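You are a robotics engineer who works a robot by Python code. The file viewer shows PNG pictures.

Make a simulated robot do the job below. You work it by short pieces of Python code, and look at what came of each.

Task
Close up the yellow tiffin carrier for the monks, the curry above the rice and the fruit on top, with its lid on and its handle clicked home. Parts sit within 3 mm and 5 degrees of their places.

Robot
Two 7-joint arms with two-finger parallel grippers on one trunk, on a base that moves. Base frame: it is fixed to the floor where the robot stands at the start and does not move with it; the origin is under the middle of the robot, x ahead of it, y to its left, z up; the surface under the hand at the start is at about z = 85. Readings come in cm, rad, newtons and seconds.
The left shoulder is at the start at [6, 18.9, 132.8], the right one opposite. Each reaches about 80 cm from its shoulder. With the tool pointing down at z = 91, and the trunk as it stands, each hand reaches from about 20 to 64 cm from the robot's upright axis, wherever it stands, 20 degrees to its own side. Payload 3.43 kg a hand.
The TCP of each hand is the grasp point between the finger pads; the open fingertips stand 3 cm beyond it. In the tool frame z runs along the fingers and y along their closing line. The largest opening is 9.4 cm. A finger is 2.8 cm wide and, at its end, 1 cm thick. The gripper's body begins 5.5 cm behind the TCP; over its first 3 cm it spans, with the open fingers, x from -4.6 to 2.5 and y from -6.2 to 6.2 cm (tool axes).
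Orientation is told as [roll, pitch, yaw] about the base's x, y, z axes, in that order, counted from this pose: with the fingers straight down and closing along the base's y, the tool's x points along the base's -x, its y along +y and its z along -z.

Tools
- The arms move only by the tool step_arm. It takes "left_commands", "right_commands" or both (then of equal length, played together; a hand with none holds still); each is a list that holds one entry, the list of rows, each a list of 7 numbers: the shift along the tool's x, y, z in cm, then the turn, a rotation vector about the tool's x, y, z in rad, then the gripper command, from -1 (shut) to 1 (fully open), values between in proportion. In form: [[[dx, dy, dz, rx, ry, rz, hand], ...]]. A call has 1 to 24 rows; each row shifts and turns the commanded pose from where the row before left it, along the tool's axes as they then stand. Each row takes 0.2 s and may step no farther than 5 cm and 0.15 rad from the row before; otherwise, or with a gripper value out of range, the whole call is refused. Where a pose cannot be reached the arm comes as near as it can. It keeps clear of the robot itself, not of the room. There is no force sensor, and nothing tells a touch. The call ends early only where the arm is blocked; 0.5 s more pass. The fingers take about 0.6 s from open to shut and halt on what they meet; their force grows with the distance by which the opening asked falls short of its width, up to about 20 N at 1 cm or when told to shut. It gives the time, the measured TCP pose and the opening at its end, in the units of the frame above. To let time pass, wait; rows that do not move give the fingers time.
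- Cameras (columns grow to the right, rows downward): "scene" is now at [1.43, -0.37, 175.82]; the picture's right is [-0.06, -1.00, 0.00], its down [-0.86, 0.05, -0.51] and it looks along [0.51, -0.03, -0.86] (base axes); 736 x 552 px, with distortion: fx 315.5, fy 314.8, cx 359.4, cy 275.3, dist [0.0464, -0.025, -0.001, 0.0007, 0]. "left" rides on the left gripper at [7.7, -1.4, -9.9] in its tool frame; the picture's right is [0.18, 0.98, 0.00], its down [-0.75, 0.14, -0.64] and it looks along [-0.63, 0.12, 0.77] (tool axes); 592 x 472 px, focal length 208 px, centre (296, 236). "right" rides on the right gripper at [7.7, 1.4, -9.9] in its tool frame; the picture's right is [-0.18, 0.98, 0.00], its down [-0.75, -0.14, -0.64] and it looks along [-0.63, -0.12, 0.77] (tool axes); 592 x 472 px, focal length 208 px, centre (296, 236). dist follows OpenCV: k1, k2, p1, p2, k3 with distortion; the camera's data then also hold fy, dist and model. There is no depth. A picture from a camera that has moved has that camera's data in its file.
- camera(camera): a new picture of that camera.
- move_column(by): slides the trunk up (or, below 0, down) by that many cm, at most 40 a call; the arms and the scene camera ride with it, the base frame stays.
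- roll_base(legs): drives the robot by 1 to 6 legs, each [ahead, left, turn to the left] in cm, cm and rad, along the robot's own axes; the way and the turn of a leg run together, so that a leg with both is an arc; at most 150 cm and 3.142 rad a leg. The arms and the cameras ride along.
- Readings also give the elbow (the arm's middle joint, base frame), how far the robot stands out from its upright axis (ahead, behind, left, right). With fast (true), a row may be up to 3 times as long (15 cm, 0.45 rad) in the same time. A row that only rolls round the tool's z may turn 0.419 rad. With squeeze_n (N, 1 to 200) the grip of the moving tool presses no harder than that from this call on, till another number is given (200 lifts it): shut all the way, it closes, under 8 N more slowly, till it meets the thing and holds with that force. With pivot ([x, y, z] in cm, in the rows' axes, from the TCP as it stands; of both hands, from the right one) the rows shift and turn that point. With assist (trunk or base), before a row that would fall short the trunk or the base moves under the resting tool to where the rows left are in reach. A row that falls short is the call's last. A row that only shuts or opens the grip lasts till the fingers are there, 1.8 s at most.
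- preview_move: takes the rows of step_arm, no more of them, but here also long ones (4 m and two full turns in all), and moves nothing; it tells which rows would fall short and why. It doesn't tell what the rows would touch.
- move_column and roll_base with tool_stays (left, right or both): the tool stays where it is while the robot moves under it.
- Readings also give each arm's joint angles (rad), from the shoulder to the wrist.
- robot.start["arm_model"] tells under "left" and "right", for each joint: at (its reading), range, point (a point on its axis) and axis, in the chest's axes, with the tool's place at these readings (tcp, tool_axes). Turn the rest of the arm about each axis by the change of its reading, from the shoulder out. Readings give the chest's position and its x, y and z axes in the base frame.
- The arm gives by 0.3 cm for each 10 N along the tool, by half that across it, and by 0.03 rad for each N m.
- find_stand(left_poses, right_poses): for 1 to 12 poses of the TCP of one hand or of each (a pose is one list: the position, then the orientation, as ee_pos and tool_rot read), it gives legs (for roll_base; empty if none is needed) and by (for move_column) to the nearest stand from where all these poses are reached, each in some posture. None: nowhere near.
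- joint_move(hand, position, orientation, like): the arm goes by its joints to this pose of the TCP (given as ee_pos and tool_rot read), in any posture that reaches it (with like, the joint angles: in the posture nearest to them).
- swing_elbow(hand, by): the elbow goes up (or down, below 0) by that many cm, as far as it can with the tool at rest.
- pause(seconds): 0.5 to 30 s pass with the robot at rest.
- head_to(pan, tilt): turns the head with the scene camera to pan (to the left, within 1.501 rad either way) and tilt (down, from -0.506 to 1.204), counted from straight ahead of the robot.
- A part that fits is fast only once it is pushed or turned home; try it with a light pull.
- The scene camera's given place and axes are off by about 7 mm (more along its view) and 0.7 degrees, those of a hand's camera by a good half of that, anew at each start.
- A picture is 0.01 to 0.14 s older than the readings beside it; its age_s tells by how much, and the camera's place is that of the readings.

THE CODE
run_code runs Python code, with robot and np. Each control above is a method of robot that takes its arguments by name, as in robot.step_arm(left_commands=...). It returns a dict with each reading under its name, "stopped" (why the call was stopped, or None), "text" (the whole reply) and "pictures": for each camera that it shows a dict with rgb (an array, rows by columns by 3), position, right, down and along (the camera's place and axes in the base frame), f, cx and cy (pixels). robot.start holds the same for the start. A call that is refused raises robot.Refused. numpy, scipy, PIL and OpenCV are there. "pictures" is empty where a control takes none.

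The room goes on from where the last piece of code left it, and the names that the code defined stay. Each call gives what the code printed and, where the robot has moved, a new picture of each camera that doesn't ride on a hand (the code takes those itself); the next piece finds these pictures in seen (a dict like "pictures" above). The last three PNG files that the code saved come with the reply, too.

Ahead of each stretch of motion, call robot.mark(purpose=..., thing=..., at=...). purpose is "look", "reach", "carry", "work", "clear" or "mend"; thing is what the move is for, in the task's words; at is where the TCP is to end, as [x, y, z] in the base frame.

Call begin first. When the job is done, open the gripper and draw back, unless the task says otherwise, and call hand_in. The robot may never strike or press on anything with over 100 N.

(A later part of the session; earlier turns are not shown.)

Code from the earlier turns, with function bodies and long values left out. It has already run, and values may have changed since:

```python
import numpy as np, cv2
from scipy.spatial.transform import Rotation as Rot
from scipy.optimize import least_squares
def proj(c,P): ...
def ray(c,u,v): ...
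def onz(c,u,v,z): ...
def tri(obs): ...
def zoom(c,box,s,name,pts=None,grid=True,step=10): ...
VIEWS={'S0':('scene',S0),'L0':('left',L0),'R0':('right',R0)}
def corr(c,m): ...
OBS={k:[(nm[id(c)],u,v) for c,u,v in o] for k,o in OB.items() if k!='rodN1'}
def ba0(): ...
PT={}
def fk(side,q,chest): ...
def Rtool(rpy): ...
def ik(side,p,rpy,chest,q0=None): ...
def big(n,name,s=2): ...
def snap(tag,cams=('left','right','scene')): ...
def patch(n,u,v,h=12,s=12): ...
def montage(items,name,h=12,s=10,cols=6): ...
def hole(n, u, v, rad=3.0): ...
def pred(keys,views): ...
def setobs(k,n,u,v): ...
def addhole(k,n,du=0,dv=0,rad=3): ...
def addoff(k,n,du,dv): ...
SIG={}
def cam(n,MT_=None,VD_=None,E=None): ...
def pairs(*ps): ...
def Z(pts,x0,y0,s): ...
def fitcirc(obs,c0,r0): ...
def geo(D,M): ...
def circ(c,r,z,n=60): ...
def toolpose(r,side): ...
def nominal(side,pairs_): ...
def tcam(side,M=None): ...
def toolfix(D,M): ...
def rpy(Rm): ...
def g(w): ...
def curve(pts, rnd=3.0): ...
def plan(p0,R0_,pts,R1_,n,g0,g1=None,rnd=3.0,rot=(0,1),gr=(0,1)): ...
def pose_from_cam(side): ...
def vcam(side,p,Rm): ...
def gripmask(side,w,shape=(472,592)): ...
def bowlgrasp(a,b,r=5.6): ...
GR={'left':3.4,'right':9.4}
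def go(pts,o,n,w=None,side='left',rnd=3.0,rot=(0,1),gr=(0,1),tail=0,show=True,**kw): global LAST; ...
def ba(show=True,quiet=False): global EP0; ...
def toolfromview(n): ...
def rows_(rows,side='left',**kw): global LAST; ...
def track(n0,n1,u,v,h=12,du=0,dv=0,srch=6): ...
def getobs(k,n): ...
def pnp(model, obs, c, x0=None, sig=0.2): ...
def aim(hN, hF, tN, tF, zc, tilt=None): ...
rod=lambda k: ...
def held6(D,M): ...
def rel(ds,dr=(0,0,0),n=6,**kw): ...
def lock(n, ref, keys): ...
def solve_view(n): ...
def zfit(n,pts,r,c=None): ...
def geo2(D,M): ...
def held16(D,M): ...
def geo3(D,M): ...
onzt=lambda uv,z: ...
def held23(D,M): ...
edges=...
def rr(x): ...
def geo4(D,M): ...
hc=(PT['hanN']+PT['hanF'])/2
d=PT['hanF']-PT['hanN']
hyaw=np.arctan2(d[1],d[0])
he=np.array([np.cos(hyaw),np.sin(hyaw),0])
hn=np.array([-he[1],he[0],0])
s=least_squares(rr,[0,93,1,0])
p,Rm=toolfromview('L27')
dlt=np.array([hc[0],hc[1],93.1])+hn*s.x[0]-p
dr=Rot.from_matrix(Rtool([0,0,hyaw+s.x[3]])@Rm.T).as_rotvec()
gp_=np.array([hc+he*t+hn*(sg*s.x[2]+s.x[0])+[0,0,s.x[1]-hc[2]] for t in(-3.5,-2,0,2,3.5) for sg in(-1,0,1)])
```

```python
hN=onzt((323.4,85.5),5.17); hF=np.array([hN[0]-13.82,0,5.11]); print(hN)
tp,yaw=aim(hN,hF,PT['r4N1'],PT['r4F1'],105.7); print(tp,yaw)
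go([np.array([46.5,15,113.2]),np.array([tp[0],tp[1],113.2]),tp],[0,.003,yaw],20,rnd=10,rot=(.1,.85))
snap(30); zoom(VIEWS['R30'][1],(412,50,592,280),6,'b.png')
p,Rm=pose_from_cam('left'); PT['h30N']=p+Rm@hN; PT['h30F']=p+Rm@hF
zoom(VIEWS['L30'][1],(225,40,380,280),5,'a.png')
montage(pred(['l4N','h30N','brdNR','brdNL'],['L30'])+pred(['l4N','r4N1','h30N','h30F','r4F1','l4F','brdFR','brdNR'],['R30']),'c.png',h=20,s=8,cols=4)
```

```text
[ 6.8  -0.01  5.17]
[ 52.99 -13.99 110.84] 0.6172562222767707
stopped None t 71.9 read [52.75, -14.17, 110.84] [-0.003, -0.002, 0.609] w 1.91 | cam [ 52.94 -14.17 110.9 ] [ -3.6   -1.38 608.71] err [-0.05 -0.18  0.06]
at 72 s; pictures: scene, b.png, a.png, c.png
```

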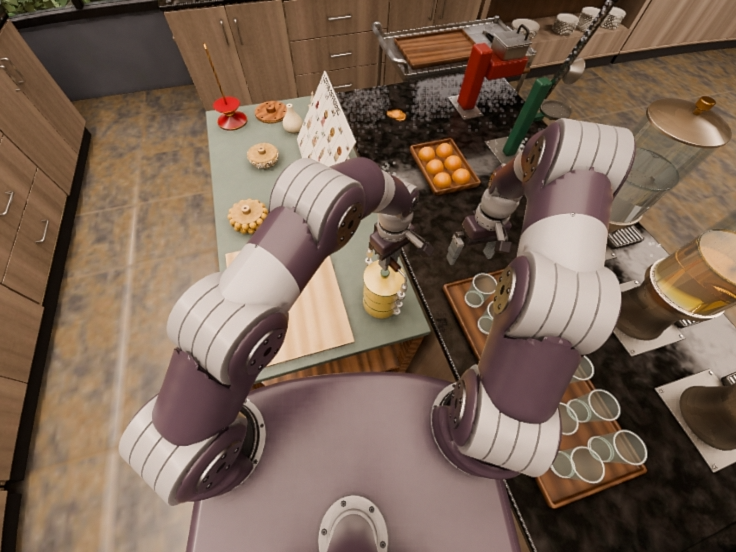

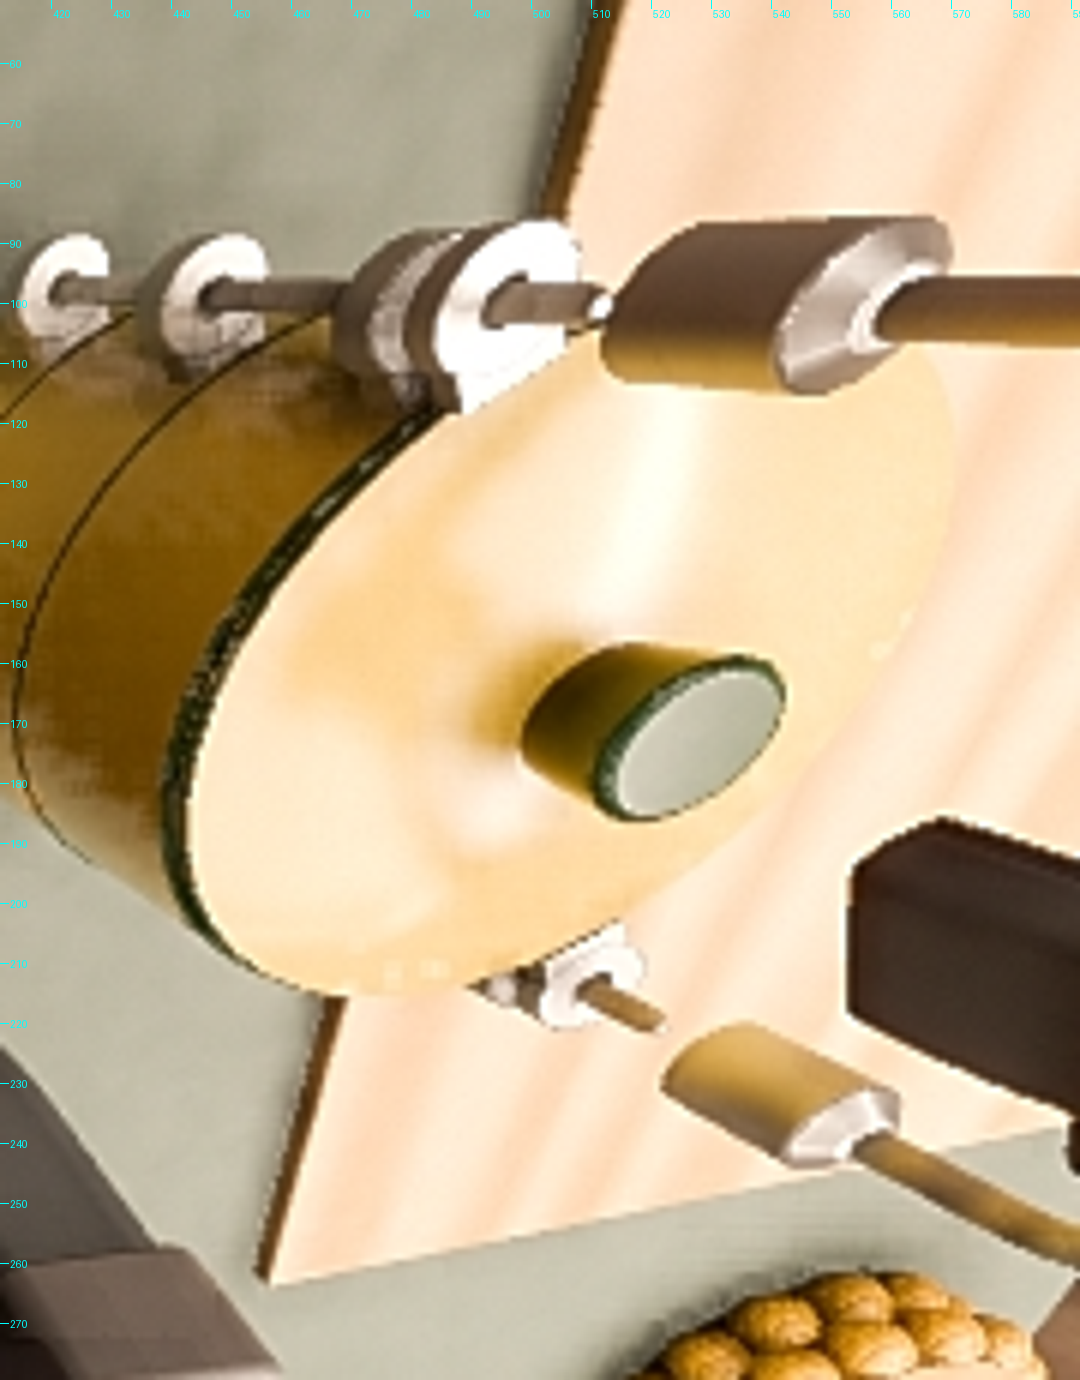

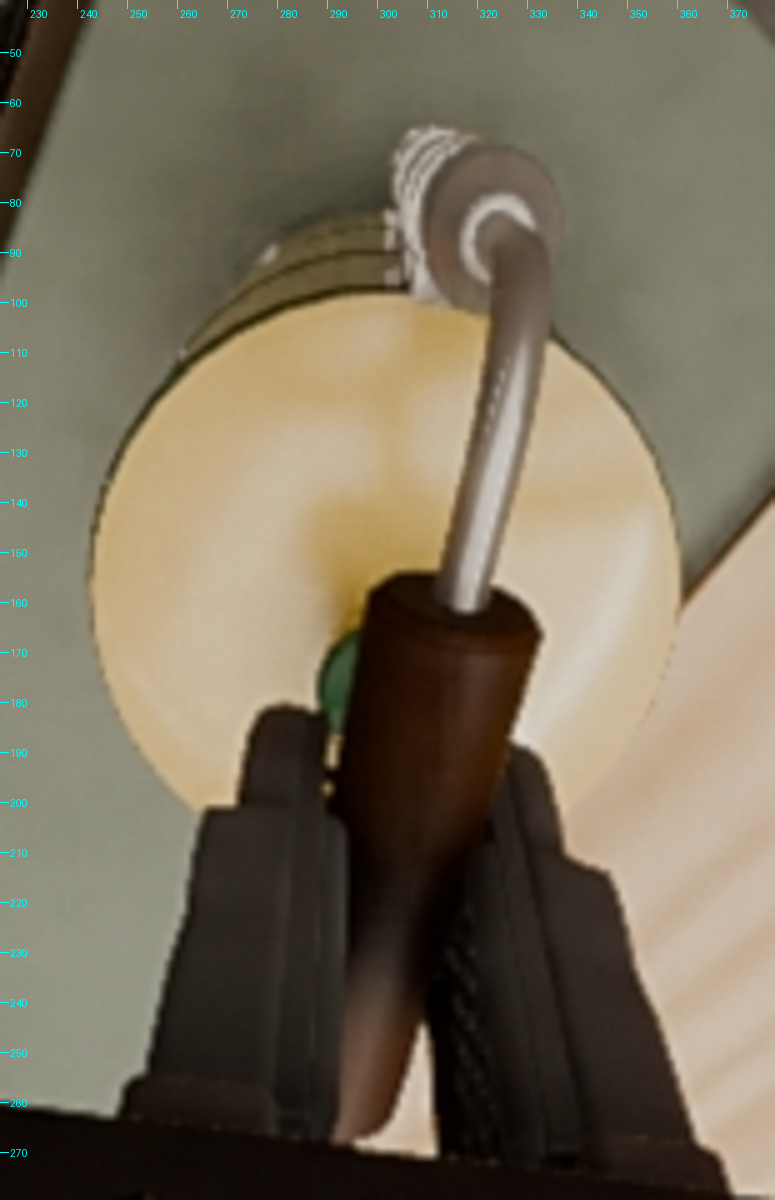

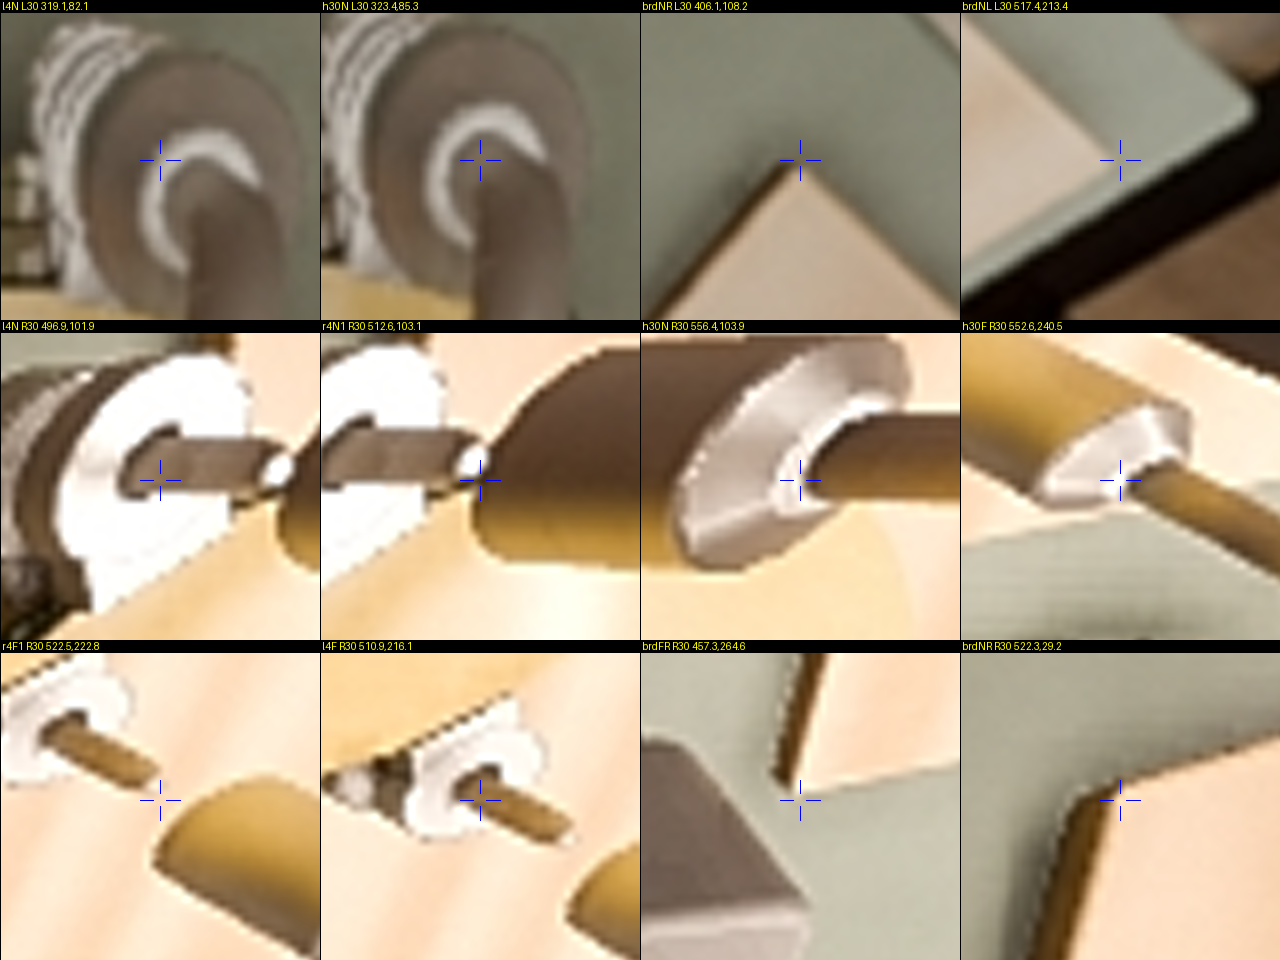

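```python
for k,n,du,dv in [('brdNR','L30',-.3,.3),('brdNL','L30',-.5,.8),('l4N','R30',-1.3,-2.3),('r4N1','R30',-1.2,-2.4),('r4F1','R30',-.9,-1.9),('l4F','R30',-.8,-1.7),('brdFR','R30',-.6,-1.1),('brdNR','R30',-1.1,-1.6)]: addoff(k,n,du,dv)
setobs('h30N','L30',323.4,85.4); setobs('h30N','R30',555.5,100.2); setobs('h30F','R30',552.1,237.3)
OBS['h30F'].append(('L30',*proj(tcam('left'),hF+[0,0,.15])[0])); SIG[('h30F','L30')]=1.0
def edgepts(n,c,r,z,angs,w=4):
    # strongest outward edge near a projected circle
    out=[]; C=cam(n); a=VIEWS[n][1]['rgb'].astype(np.float32)
    for t in angs:
        P=lambda rr_:proj(C,[c[0]+rr_*np.cos(t),c[1]+rr_*np.sin(t),z])[0]
        p0=P(r); d=P(r+.1)-p0; d/=np.linalg.norm(d); ts=np.arange(-w,w+.01,.25); xy=(p0+ts[:,None]*d).astype(np.float32)
        v=cv2.remap(a,xy[:,0][None],xy[:,1][None],cv2.INTER_CUBIC)[0][:,0]; gr=-np.gradient(v); i=gr.argmax(); out.append(tuple(p0+ts[i]*d))
    return out
lc4=(PT['l4N']+PT['l4F'])/2; angs=.617+np.pi+np.radians([-85,-75,-65,-55,-45,-35,-25,25,35,45,55,65,75,85,95])
cs={}
for n in('L26','L30'):
    pts=edgepts(n,lc4,5.79,100.75,angs); P=np.array([onz(cam(n),u,v,100.75) for u,v in pts])
    s=least_squares(lambda x:np.linalg.norm(P[:,:2]-x[:2],axis=1)-x[2],[*lc4[:2],5.8],loss='soft_l1',f_scale=.05); print(n,s.x,s.fun.round(2)); 
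    setobs('lidc',n,*proj(cam(n),[s.x[0],s.x[1],100.75])[0])
PT['lidc']=np.array([*lc4[:2],100.75])
def held30(D,M): return [(np.linalg.norm(D['h30F']-D['h30N'])-np.linalg.norm(D['curF']-D['curN']))/.02,(D['lidc'][2]-100.75)/.03]
EXTRA=[geo,toolfix,held6,geo2,held16,geo3,held23,geo4,held30]
ba(['r4N1','r4F1','h30N','h30F','lidc'])
p,Rm=toolfromview('L30'); print(p,rpy(Rm)*1000)
for a,b in(('h30N','r4N1'),('h30F','r4F1')): print(a,'rod-socket base',PT[b]-PT[a],'in tool',Rm.T@(PT[a]-p))
pairs(('h30N','h30F'),('r4N1','r4F1'))
```

```text
L26 [ 53.04 -13.9    5.75] [-0.02 -0.06  0.06  0.02  0.01  0.01 -0.01 -0.02 -0.   -0.   -0.    0.    0.    0.01  0.01]
L30 [ 53.07 -13.93   5.72] [-0.03  0.    0.03  0.    0.02 -0.01 -0.01 -0.03  0.   -0.01  0.01  0.03  0.    0.   -0.02]
left [-0.34  0.06 -0.2 ] [-0.5  -0.17 -0.06] sd [0.02 0.04 0.09] [0.08 0.05 0.05]
right [ 0.21 -0.47 -0.38] [0.21 0.01 0.1 ] sd [0.01 0.04 0.09] [0.06 0.05 0.05]
cost 100.8 dof 425
r4N1 [ 47.43 -17.95 102.46] [0.05 0.05 0.1 ] L26(-0.0,0.0) R27(0.0,-0.1) R30(0.0,0.0)
r4F1 [ 58.7   -9.95 102.45] [0.05 0.06 0.1 ] L26(0.0,-0.2) R27(0.1,0.2) R30(0.0,0.1)
h30N [ 47.32 -18.06 105.67] [0.05 0.06 0.11] L30(0.0,-0.0) R30(-0.0,0.1)
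h30F [ 58.62 -10.11 105.71] [0.05 0.06 0.1 ] R30(-0.0,0.0) L30(0.5,0.5)
lidc [ 53.02 -13.92 100.75] [0.05 0.05 0.03] L26(0.0,-0.0) L30(-0.0,0.0)
[ 52.88 -14.16 110.9 ] [ -3.81  -1.09 609.32]
h30N rod-socket base [ 0.11  0.11 -3.22] in tool [6.8  0.   5.22]
h30F rod-socket base [ 0.07  0.17 -3.25] in tool [-7.02  0.05  5.2 ]
h30N [ 52.97 -14.09 105.69] 13.82 35.1 0.03
r4N1 [ 53.06 -13.95 102.46] 13.82 35.4 -0.0
at 72 s; pictures: none, as the robot has not moved
```

```python
rel([[.09,.14,-.45],[.09,.14,-1.75]],(0,0,.005),n=7,rnd=.3,rot=(0,.25))
snap(31); zoom(VIEWS['R31'][1],(452,70,592,270),7,'b.png'); zoom(VIEWS['L31'][1],(225,40,380,280),5,'a.png')
def sockets(n,ref='R30',g=((0,0),(0,0))):
    out=[]
    for k,(du,dv),h in zip(('h30N','h30F'),g,(14,10)):
        u,v=getobs(k,ref); uu,vv,m=track(ref,n,u,v,h=h,du=du,dv=dv,srch=9); out.append((round(float(uu),1),round(float(vv),1),round(m,2)))
    return out
print(track('L30','L31',323.4,90,h=10))
print([proj(cam('R30'),PT[k]+[.09,.14,-1.75]) for k in('h30N','h30F')])
```

```text
stopped None t 73.8 read [52.91, -13.95, 109.11] [-0.002, -0.003, 0.619] w 1.91 | cam [ 52.72 -13.96 109.11] [ -0.32  -0.77 619.31] err [-0.3   0.07 -0.04]
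(np.float32(323.4024), np.float32(89.99691), 0.9953596591949463)
[array([[530.33, 100.98]]), array([[534.89, 228.41]])]
at 74 s; pictures: scene, b.png, a.png
```

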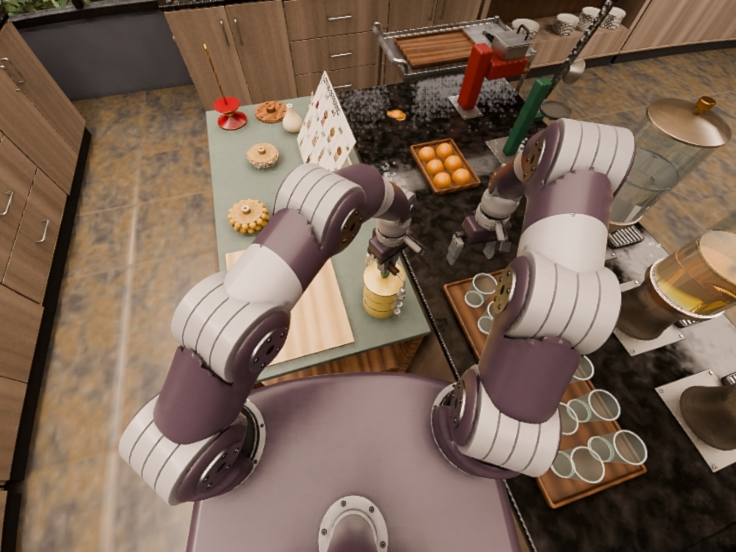

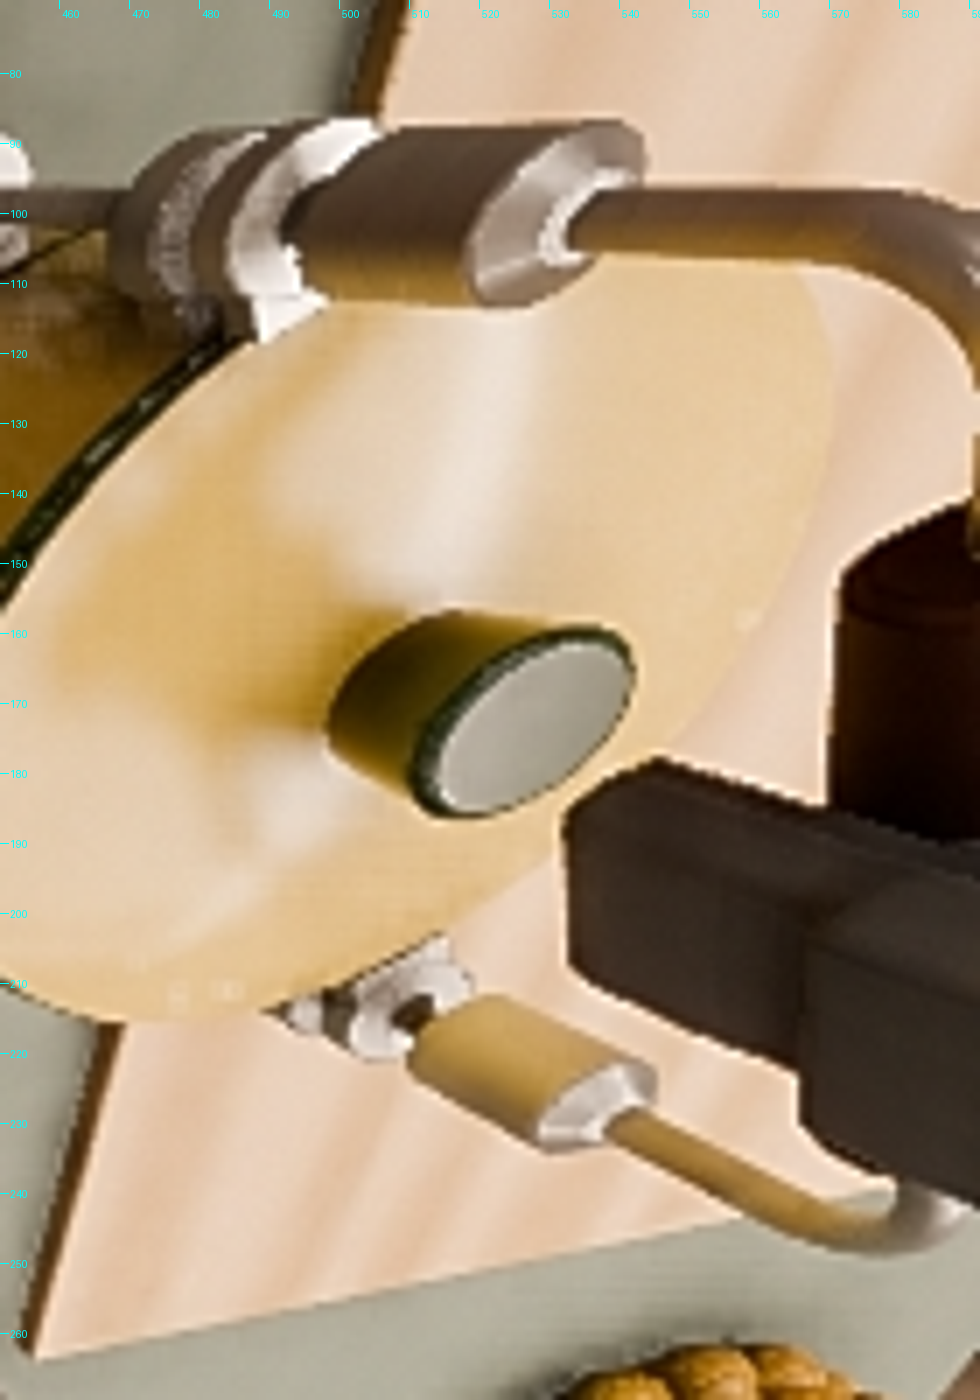

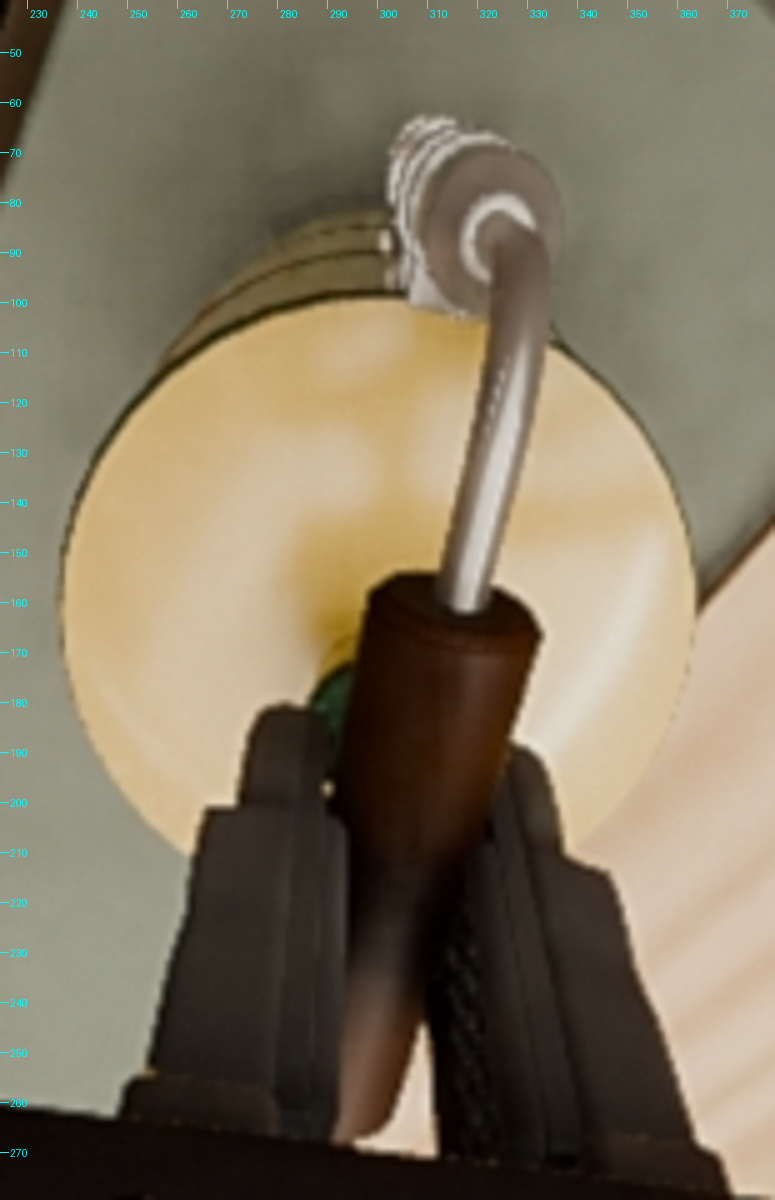

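```python
p0,_=pose_from_cam('left')
robot.mark(purpose="work",thing="handle",at=[float(p0[0]),float(p0[1]),float(p0[2]-.8)])
rel([[.04,0,-1.45]],n=8,tail=1)
snap(32); zoom(VIEWS['R32'][1],(452,70,592,270),7,'b.png'); zoom(VIEWS['L32'][1],(225,40,380,280),5,'a.png')
print('in hand',track('L31','L32',323.4,90,h=10),track('L31','L32',315,162,h=18))
for lab,uv,h in (('N',(531.1,99.9),13),('F',(536.2,227.3),9),('knob',(526,172.5),16),('finger',(535,186),8),('brd',(456.5,263),6)): print(lab,np.round(np.array(track('R31','R32',*uv,h=h,srch=13))-[*uv,0],2))
print(proj(cam('R30'),[[47.4,-17.9,103],[58.7,-9.9,103],[53,-15,105]])-proj(cam('R30'),[[47.4,-17.9,104],[58.7,-9.9,104],[53,-15,106]]))
```

```text
stopped None t 75.6 read [52.94, -14.02, 108.25] [-0.004, -0.001, 0.619] w 1.91 | cam [ 52.86 -14.02 108.31] [ -2.6    3.05 618.3 ] err [ 0.1  -0.06  0.66]
in hand (np.float32(323.70676), np.float32(89.84296), 0.9813826084136963) (np.float32(315.01947), np.float32(162.05202), 0.9976977109909058)
N [-12.65   2.05   0.92]
F [-9.83 -3.27  0.94]
knob [-0.88  0.94  0.6 ]
finger [-11.87  -2.1    0.93]
brd [-0.19  0.19  0.99]
[[-12.99  -0.43]
 [ -9.26  -4.95]
 [-12.45  -4.32]]
at 76 s; pictures: scene, b.png, a.png
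```

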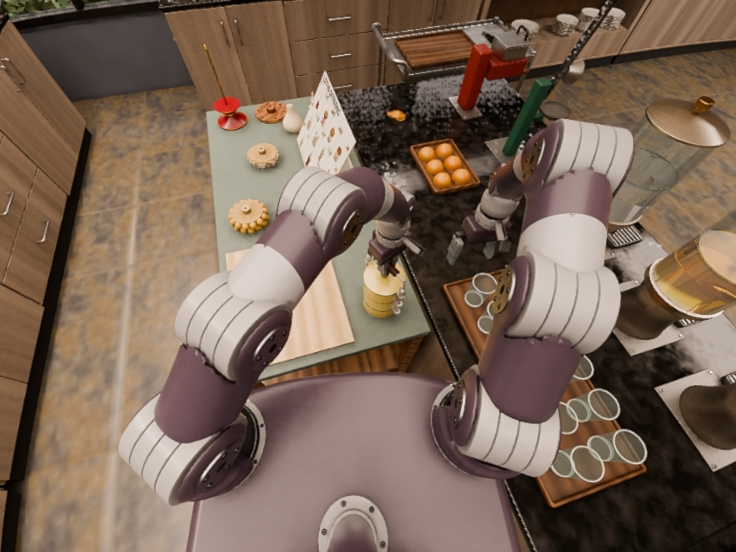

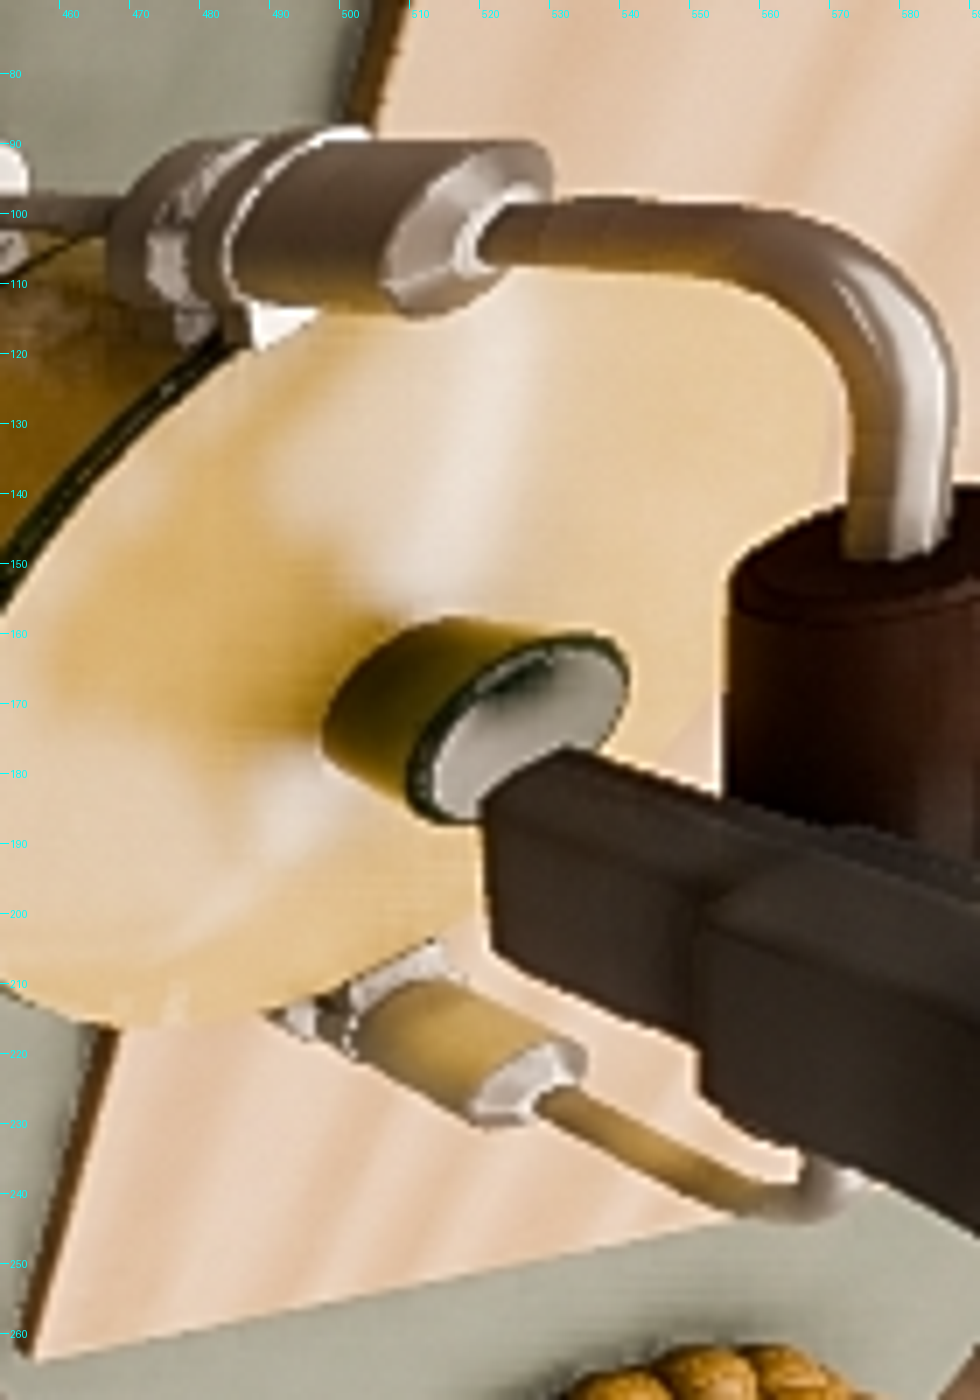

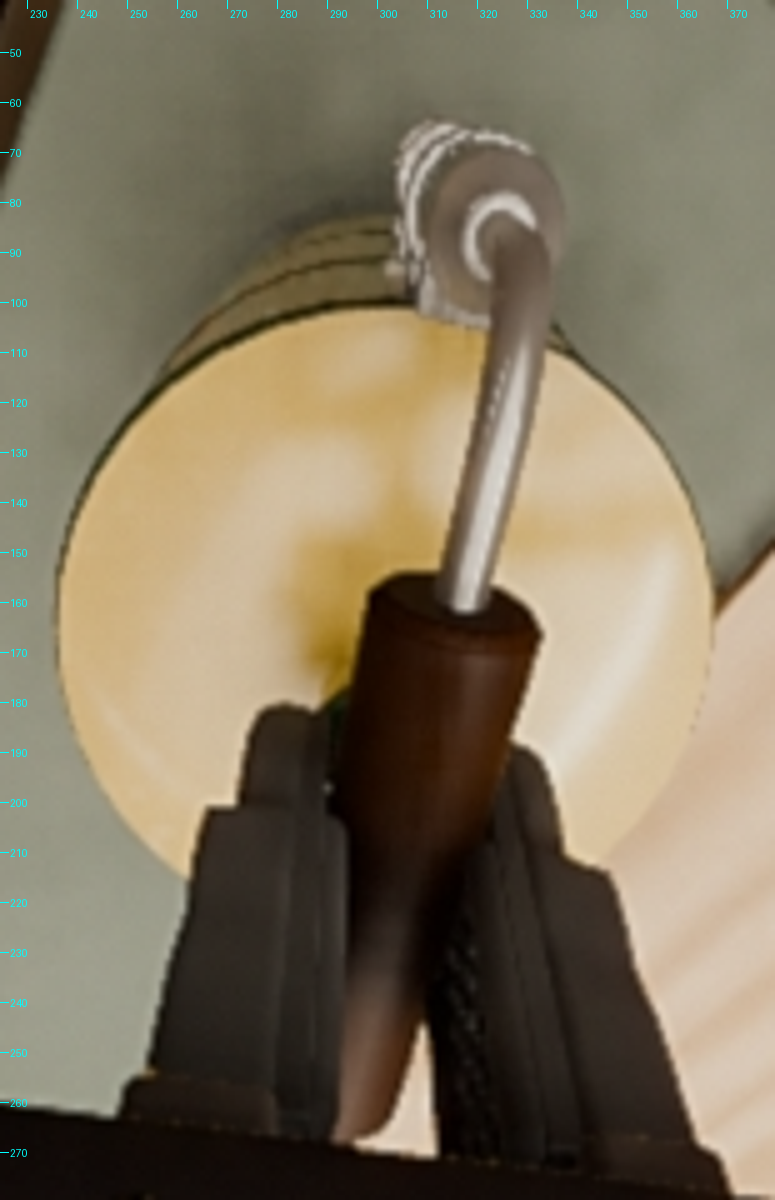

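```python
robot.mark(purpose="work",thing="handle",at=[52.95,-14.0,108.8])
rel([[0,0,1.35]],n=7,tail=1)
snap(33); zoom(VIEWS['R33'][1],(372,70,592,270),6,'b.png'); zoom(VIEWS['L33'][1],(225,40,380,280),5,'a.png')
print('in hand',track('L32','L33',323.4,90,h=10),track('L32','L33',250,130,h=18))
for lab,uv,h in (('N',(518.4,102),12),('F',(526.4,224),9),('knob',(505,170),10),('lidear',(484,112),7),('riceear',(421,98),8),('ricebot',(386,140),10),('finger',(523,184),8),('brd',(456.5,263),6)): print(lab,np.round(np.array(track('R32','R33',*uv,h=h,srch=13))-[*uv,0],2))
```

```text
stopped None t 77.4 read [53.07, -13.92, 108.56] [0.0, -0.003, 0.619] w 1.89 | cam [ 53.06 -13.95 108.57] [  1.45  -0.99 619.9 ] err [ 0.2   0.06 -1.09]
in hand (np.float32(323.5868), np.float32(89.71598), 0.9873064160346985) (np.float32(249.99553), np.float32(129.69777), 0.9942120313644409)
N [ 5.18 -1.26  0.97]
F [3.46 0.46 0.95]
knob [ 3.9  -0.24  0.99]
lidear [ 4.09 -1.04  0.94]
riceear [ 2.27 -1.54  0.95]
ricebot [1.04 0.3  0.98]
finger [4.74 0.21 0.99]
brd [ 0.3  -0.16  0.98]
at 77 s; pictures: scene, b.png, a.png
```

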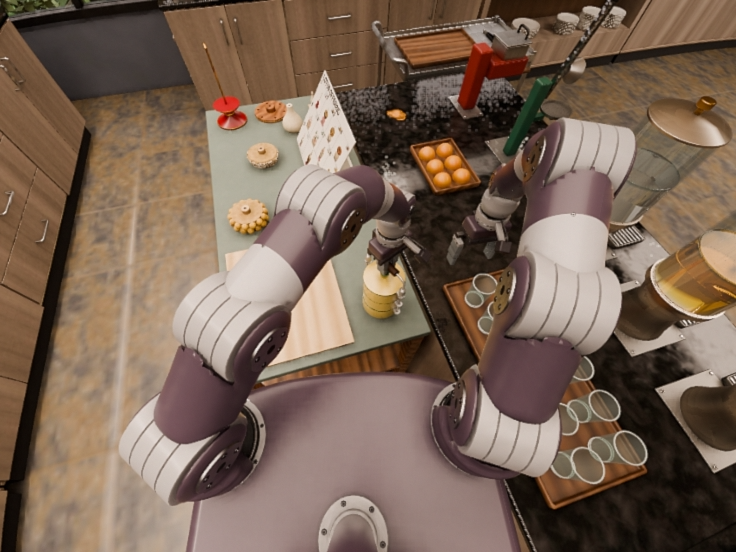

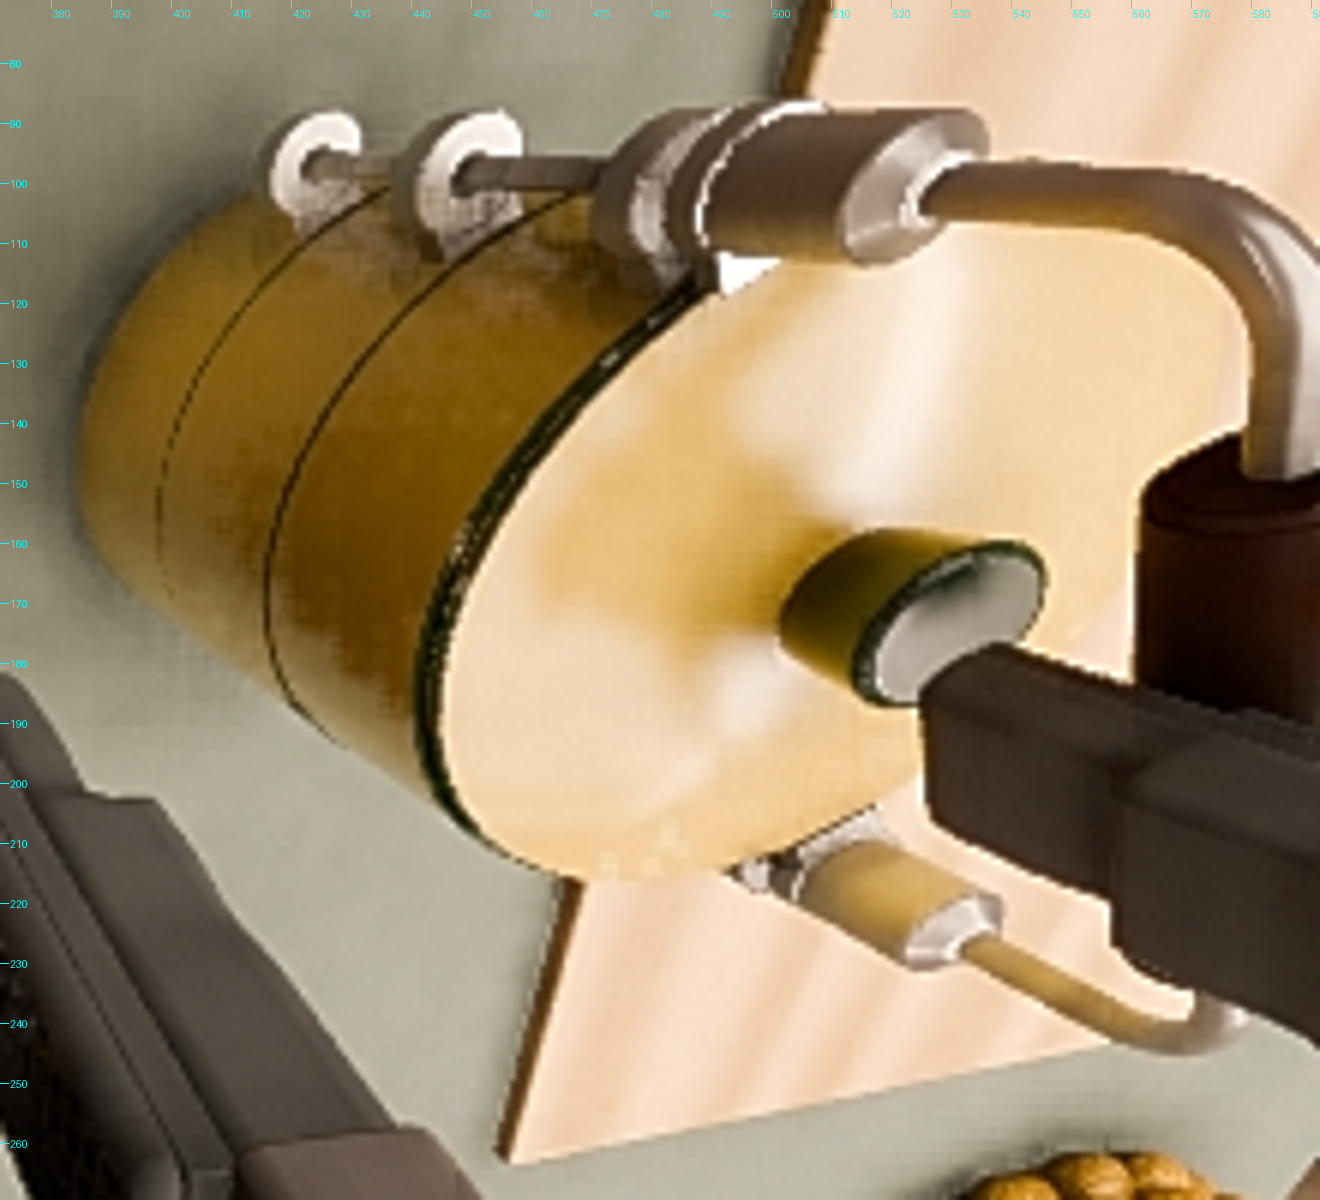

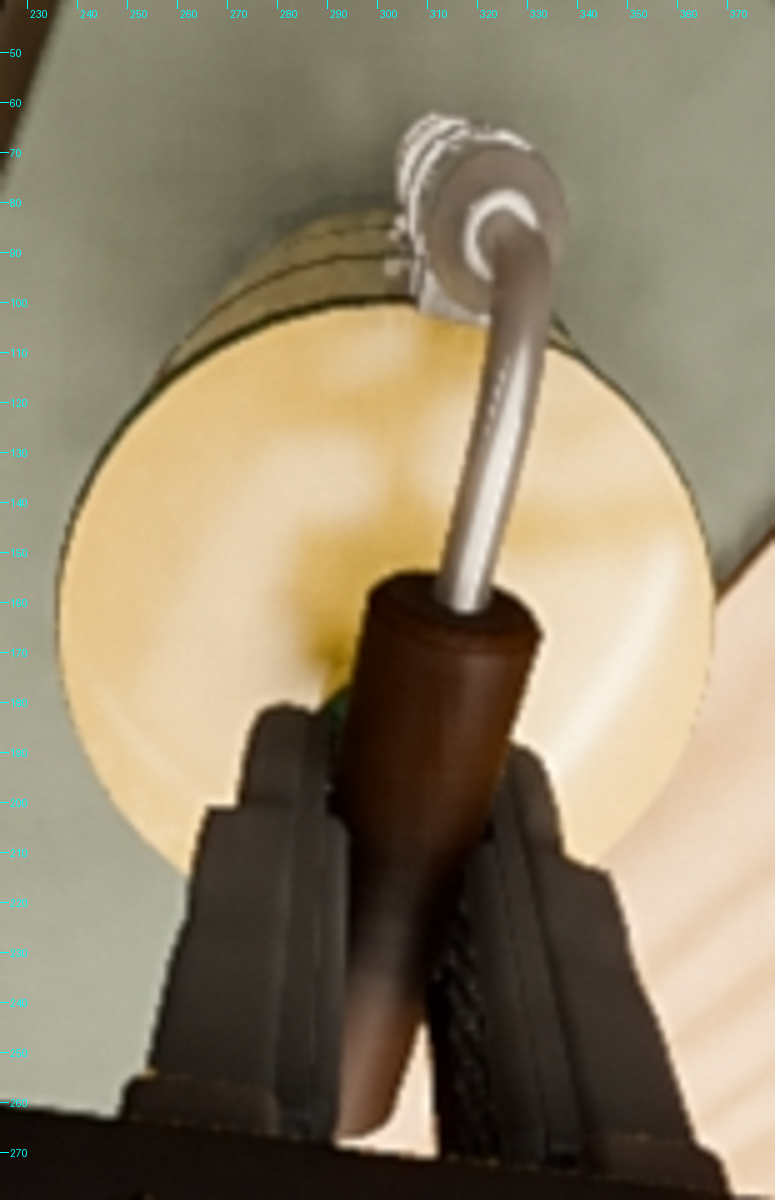

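```python
robot.mark(purpose="carry",thing="tiffin carrier",at=[53.0,-13.97,108.25])
rel([[0,0,-.78]],n=5)
snap(34,('right',))
for lab,uv,h in (('riceear',(421,98),8),('ricebot',(386,140),10),('knob',(505,170),10)): print(lab,np.round(np.array(track('R31','R34',*uv,h=h,srch=6))-[*uv,0],2))
robot.mark(purpose="clear",thing="handle",at=[44.0,12.0,116.0])
rows_([[0,0,0,0,0,0,g(2.8)],[0,0,0,0,0,0,g(4.5)],[0,0,-.5,0,0,0,g(5.5)],[0,0,-1.5,0,0,0,g(6)],[0,0,-1.8,0,0,0,g(6)],[0,0,-1.0,0,0,0,g(6)]]); GR['left']=6
snap(35)
go([np.array([44.0,12.0,116.0])],[0,0,.1],11,w=9.4)
snap(36); zoom(VIEWS['R36'][1],(372,60,592,280),6,'b.png'); big('L36','a.png'); zoom(VIEWS['L35'][1],(225,40,380,280),5,'c.png')
```

```text
stopped None t 78.6 read [52.92, -13.88, 108.37] [-0.004, -0.005, 0.619] w 1.89 | cam [ 52.81 -14.02 108.3 ] [ -1.55  -3.01 618.78] err [-0.25 -0.07  0.51]
riceear [ 0.26 -0.08  0.99]
ricebot [ 0.18 -0.06  0.98]
knob [0.3  0.21 0.99]
stopped None t 80.6 read [52.97, -13.95, 112.99] [0.0, -0.004, 0.619] w 5.99 | cam [ 52.98 -14.01 113.06] [  0.86  -1.87 619.08]
stopped None t 83.4 read [43.87, 12.11, 115.83] [-0.003, 0.0, 0.101] w 9.37 | cam [ 43.73  12.11 115.95] [ -2.19   1.44 101.06] err [-0.27  0.11 -0.05]
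at 83 s; pictures: scene, b.png, a.png, c.png
```

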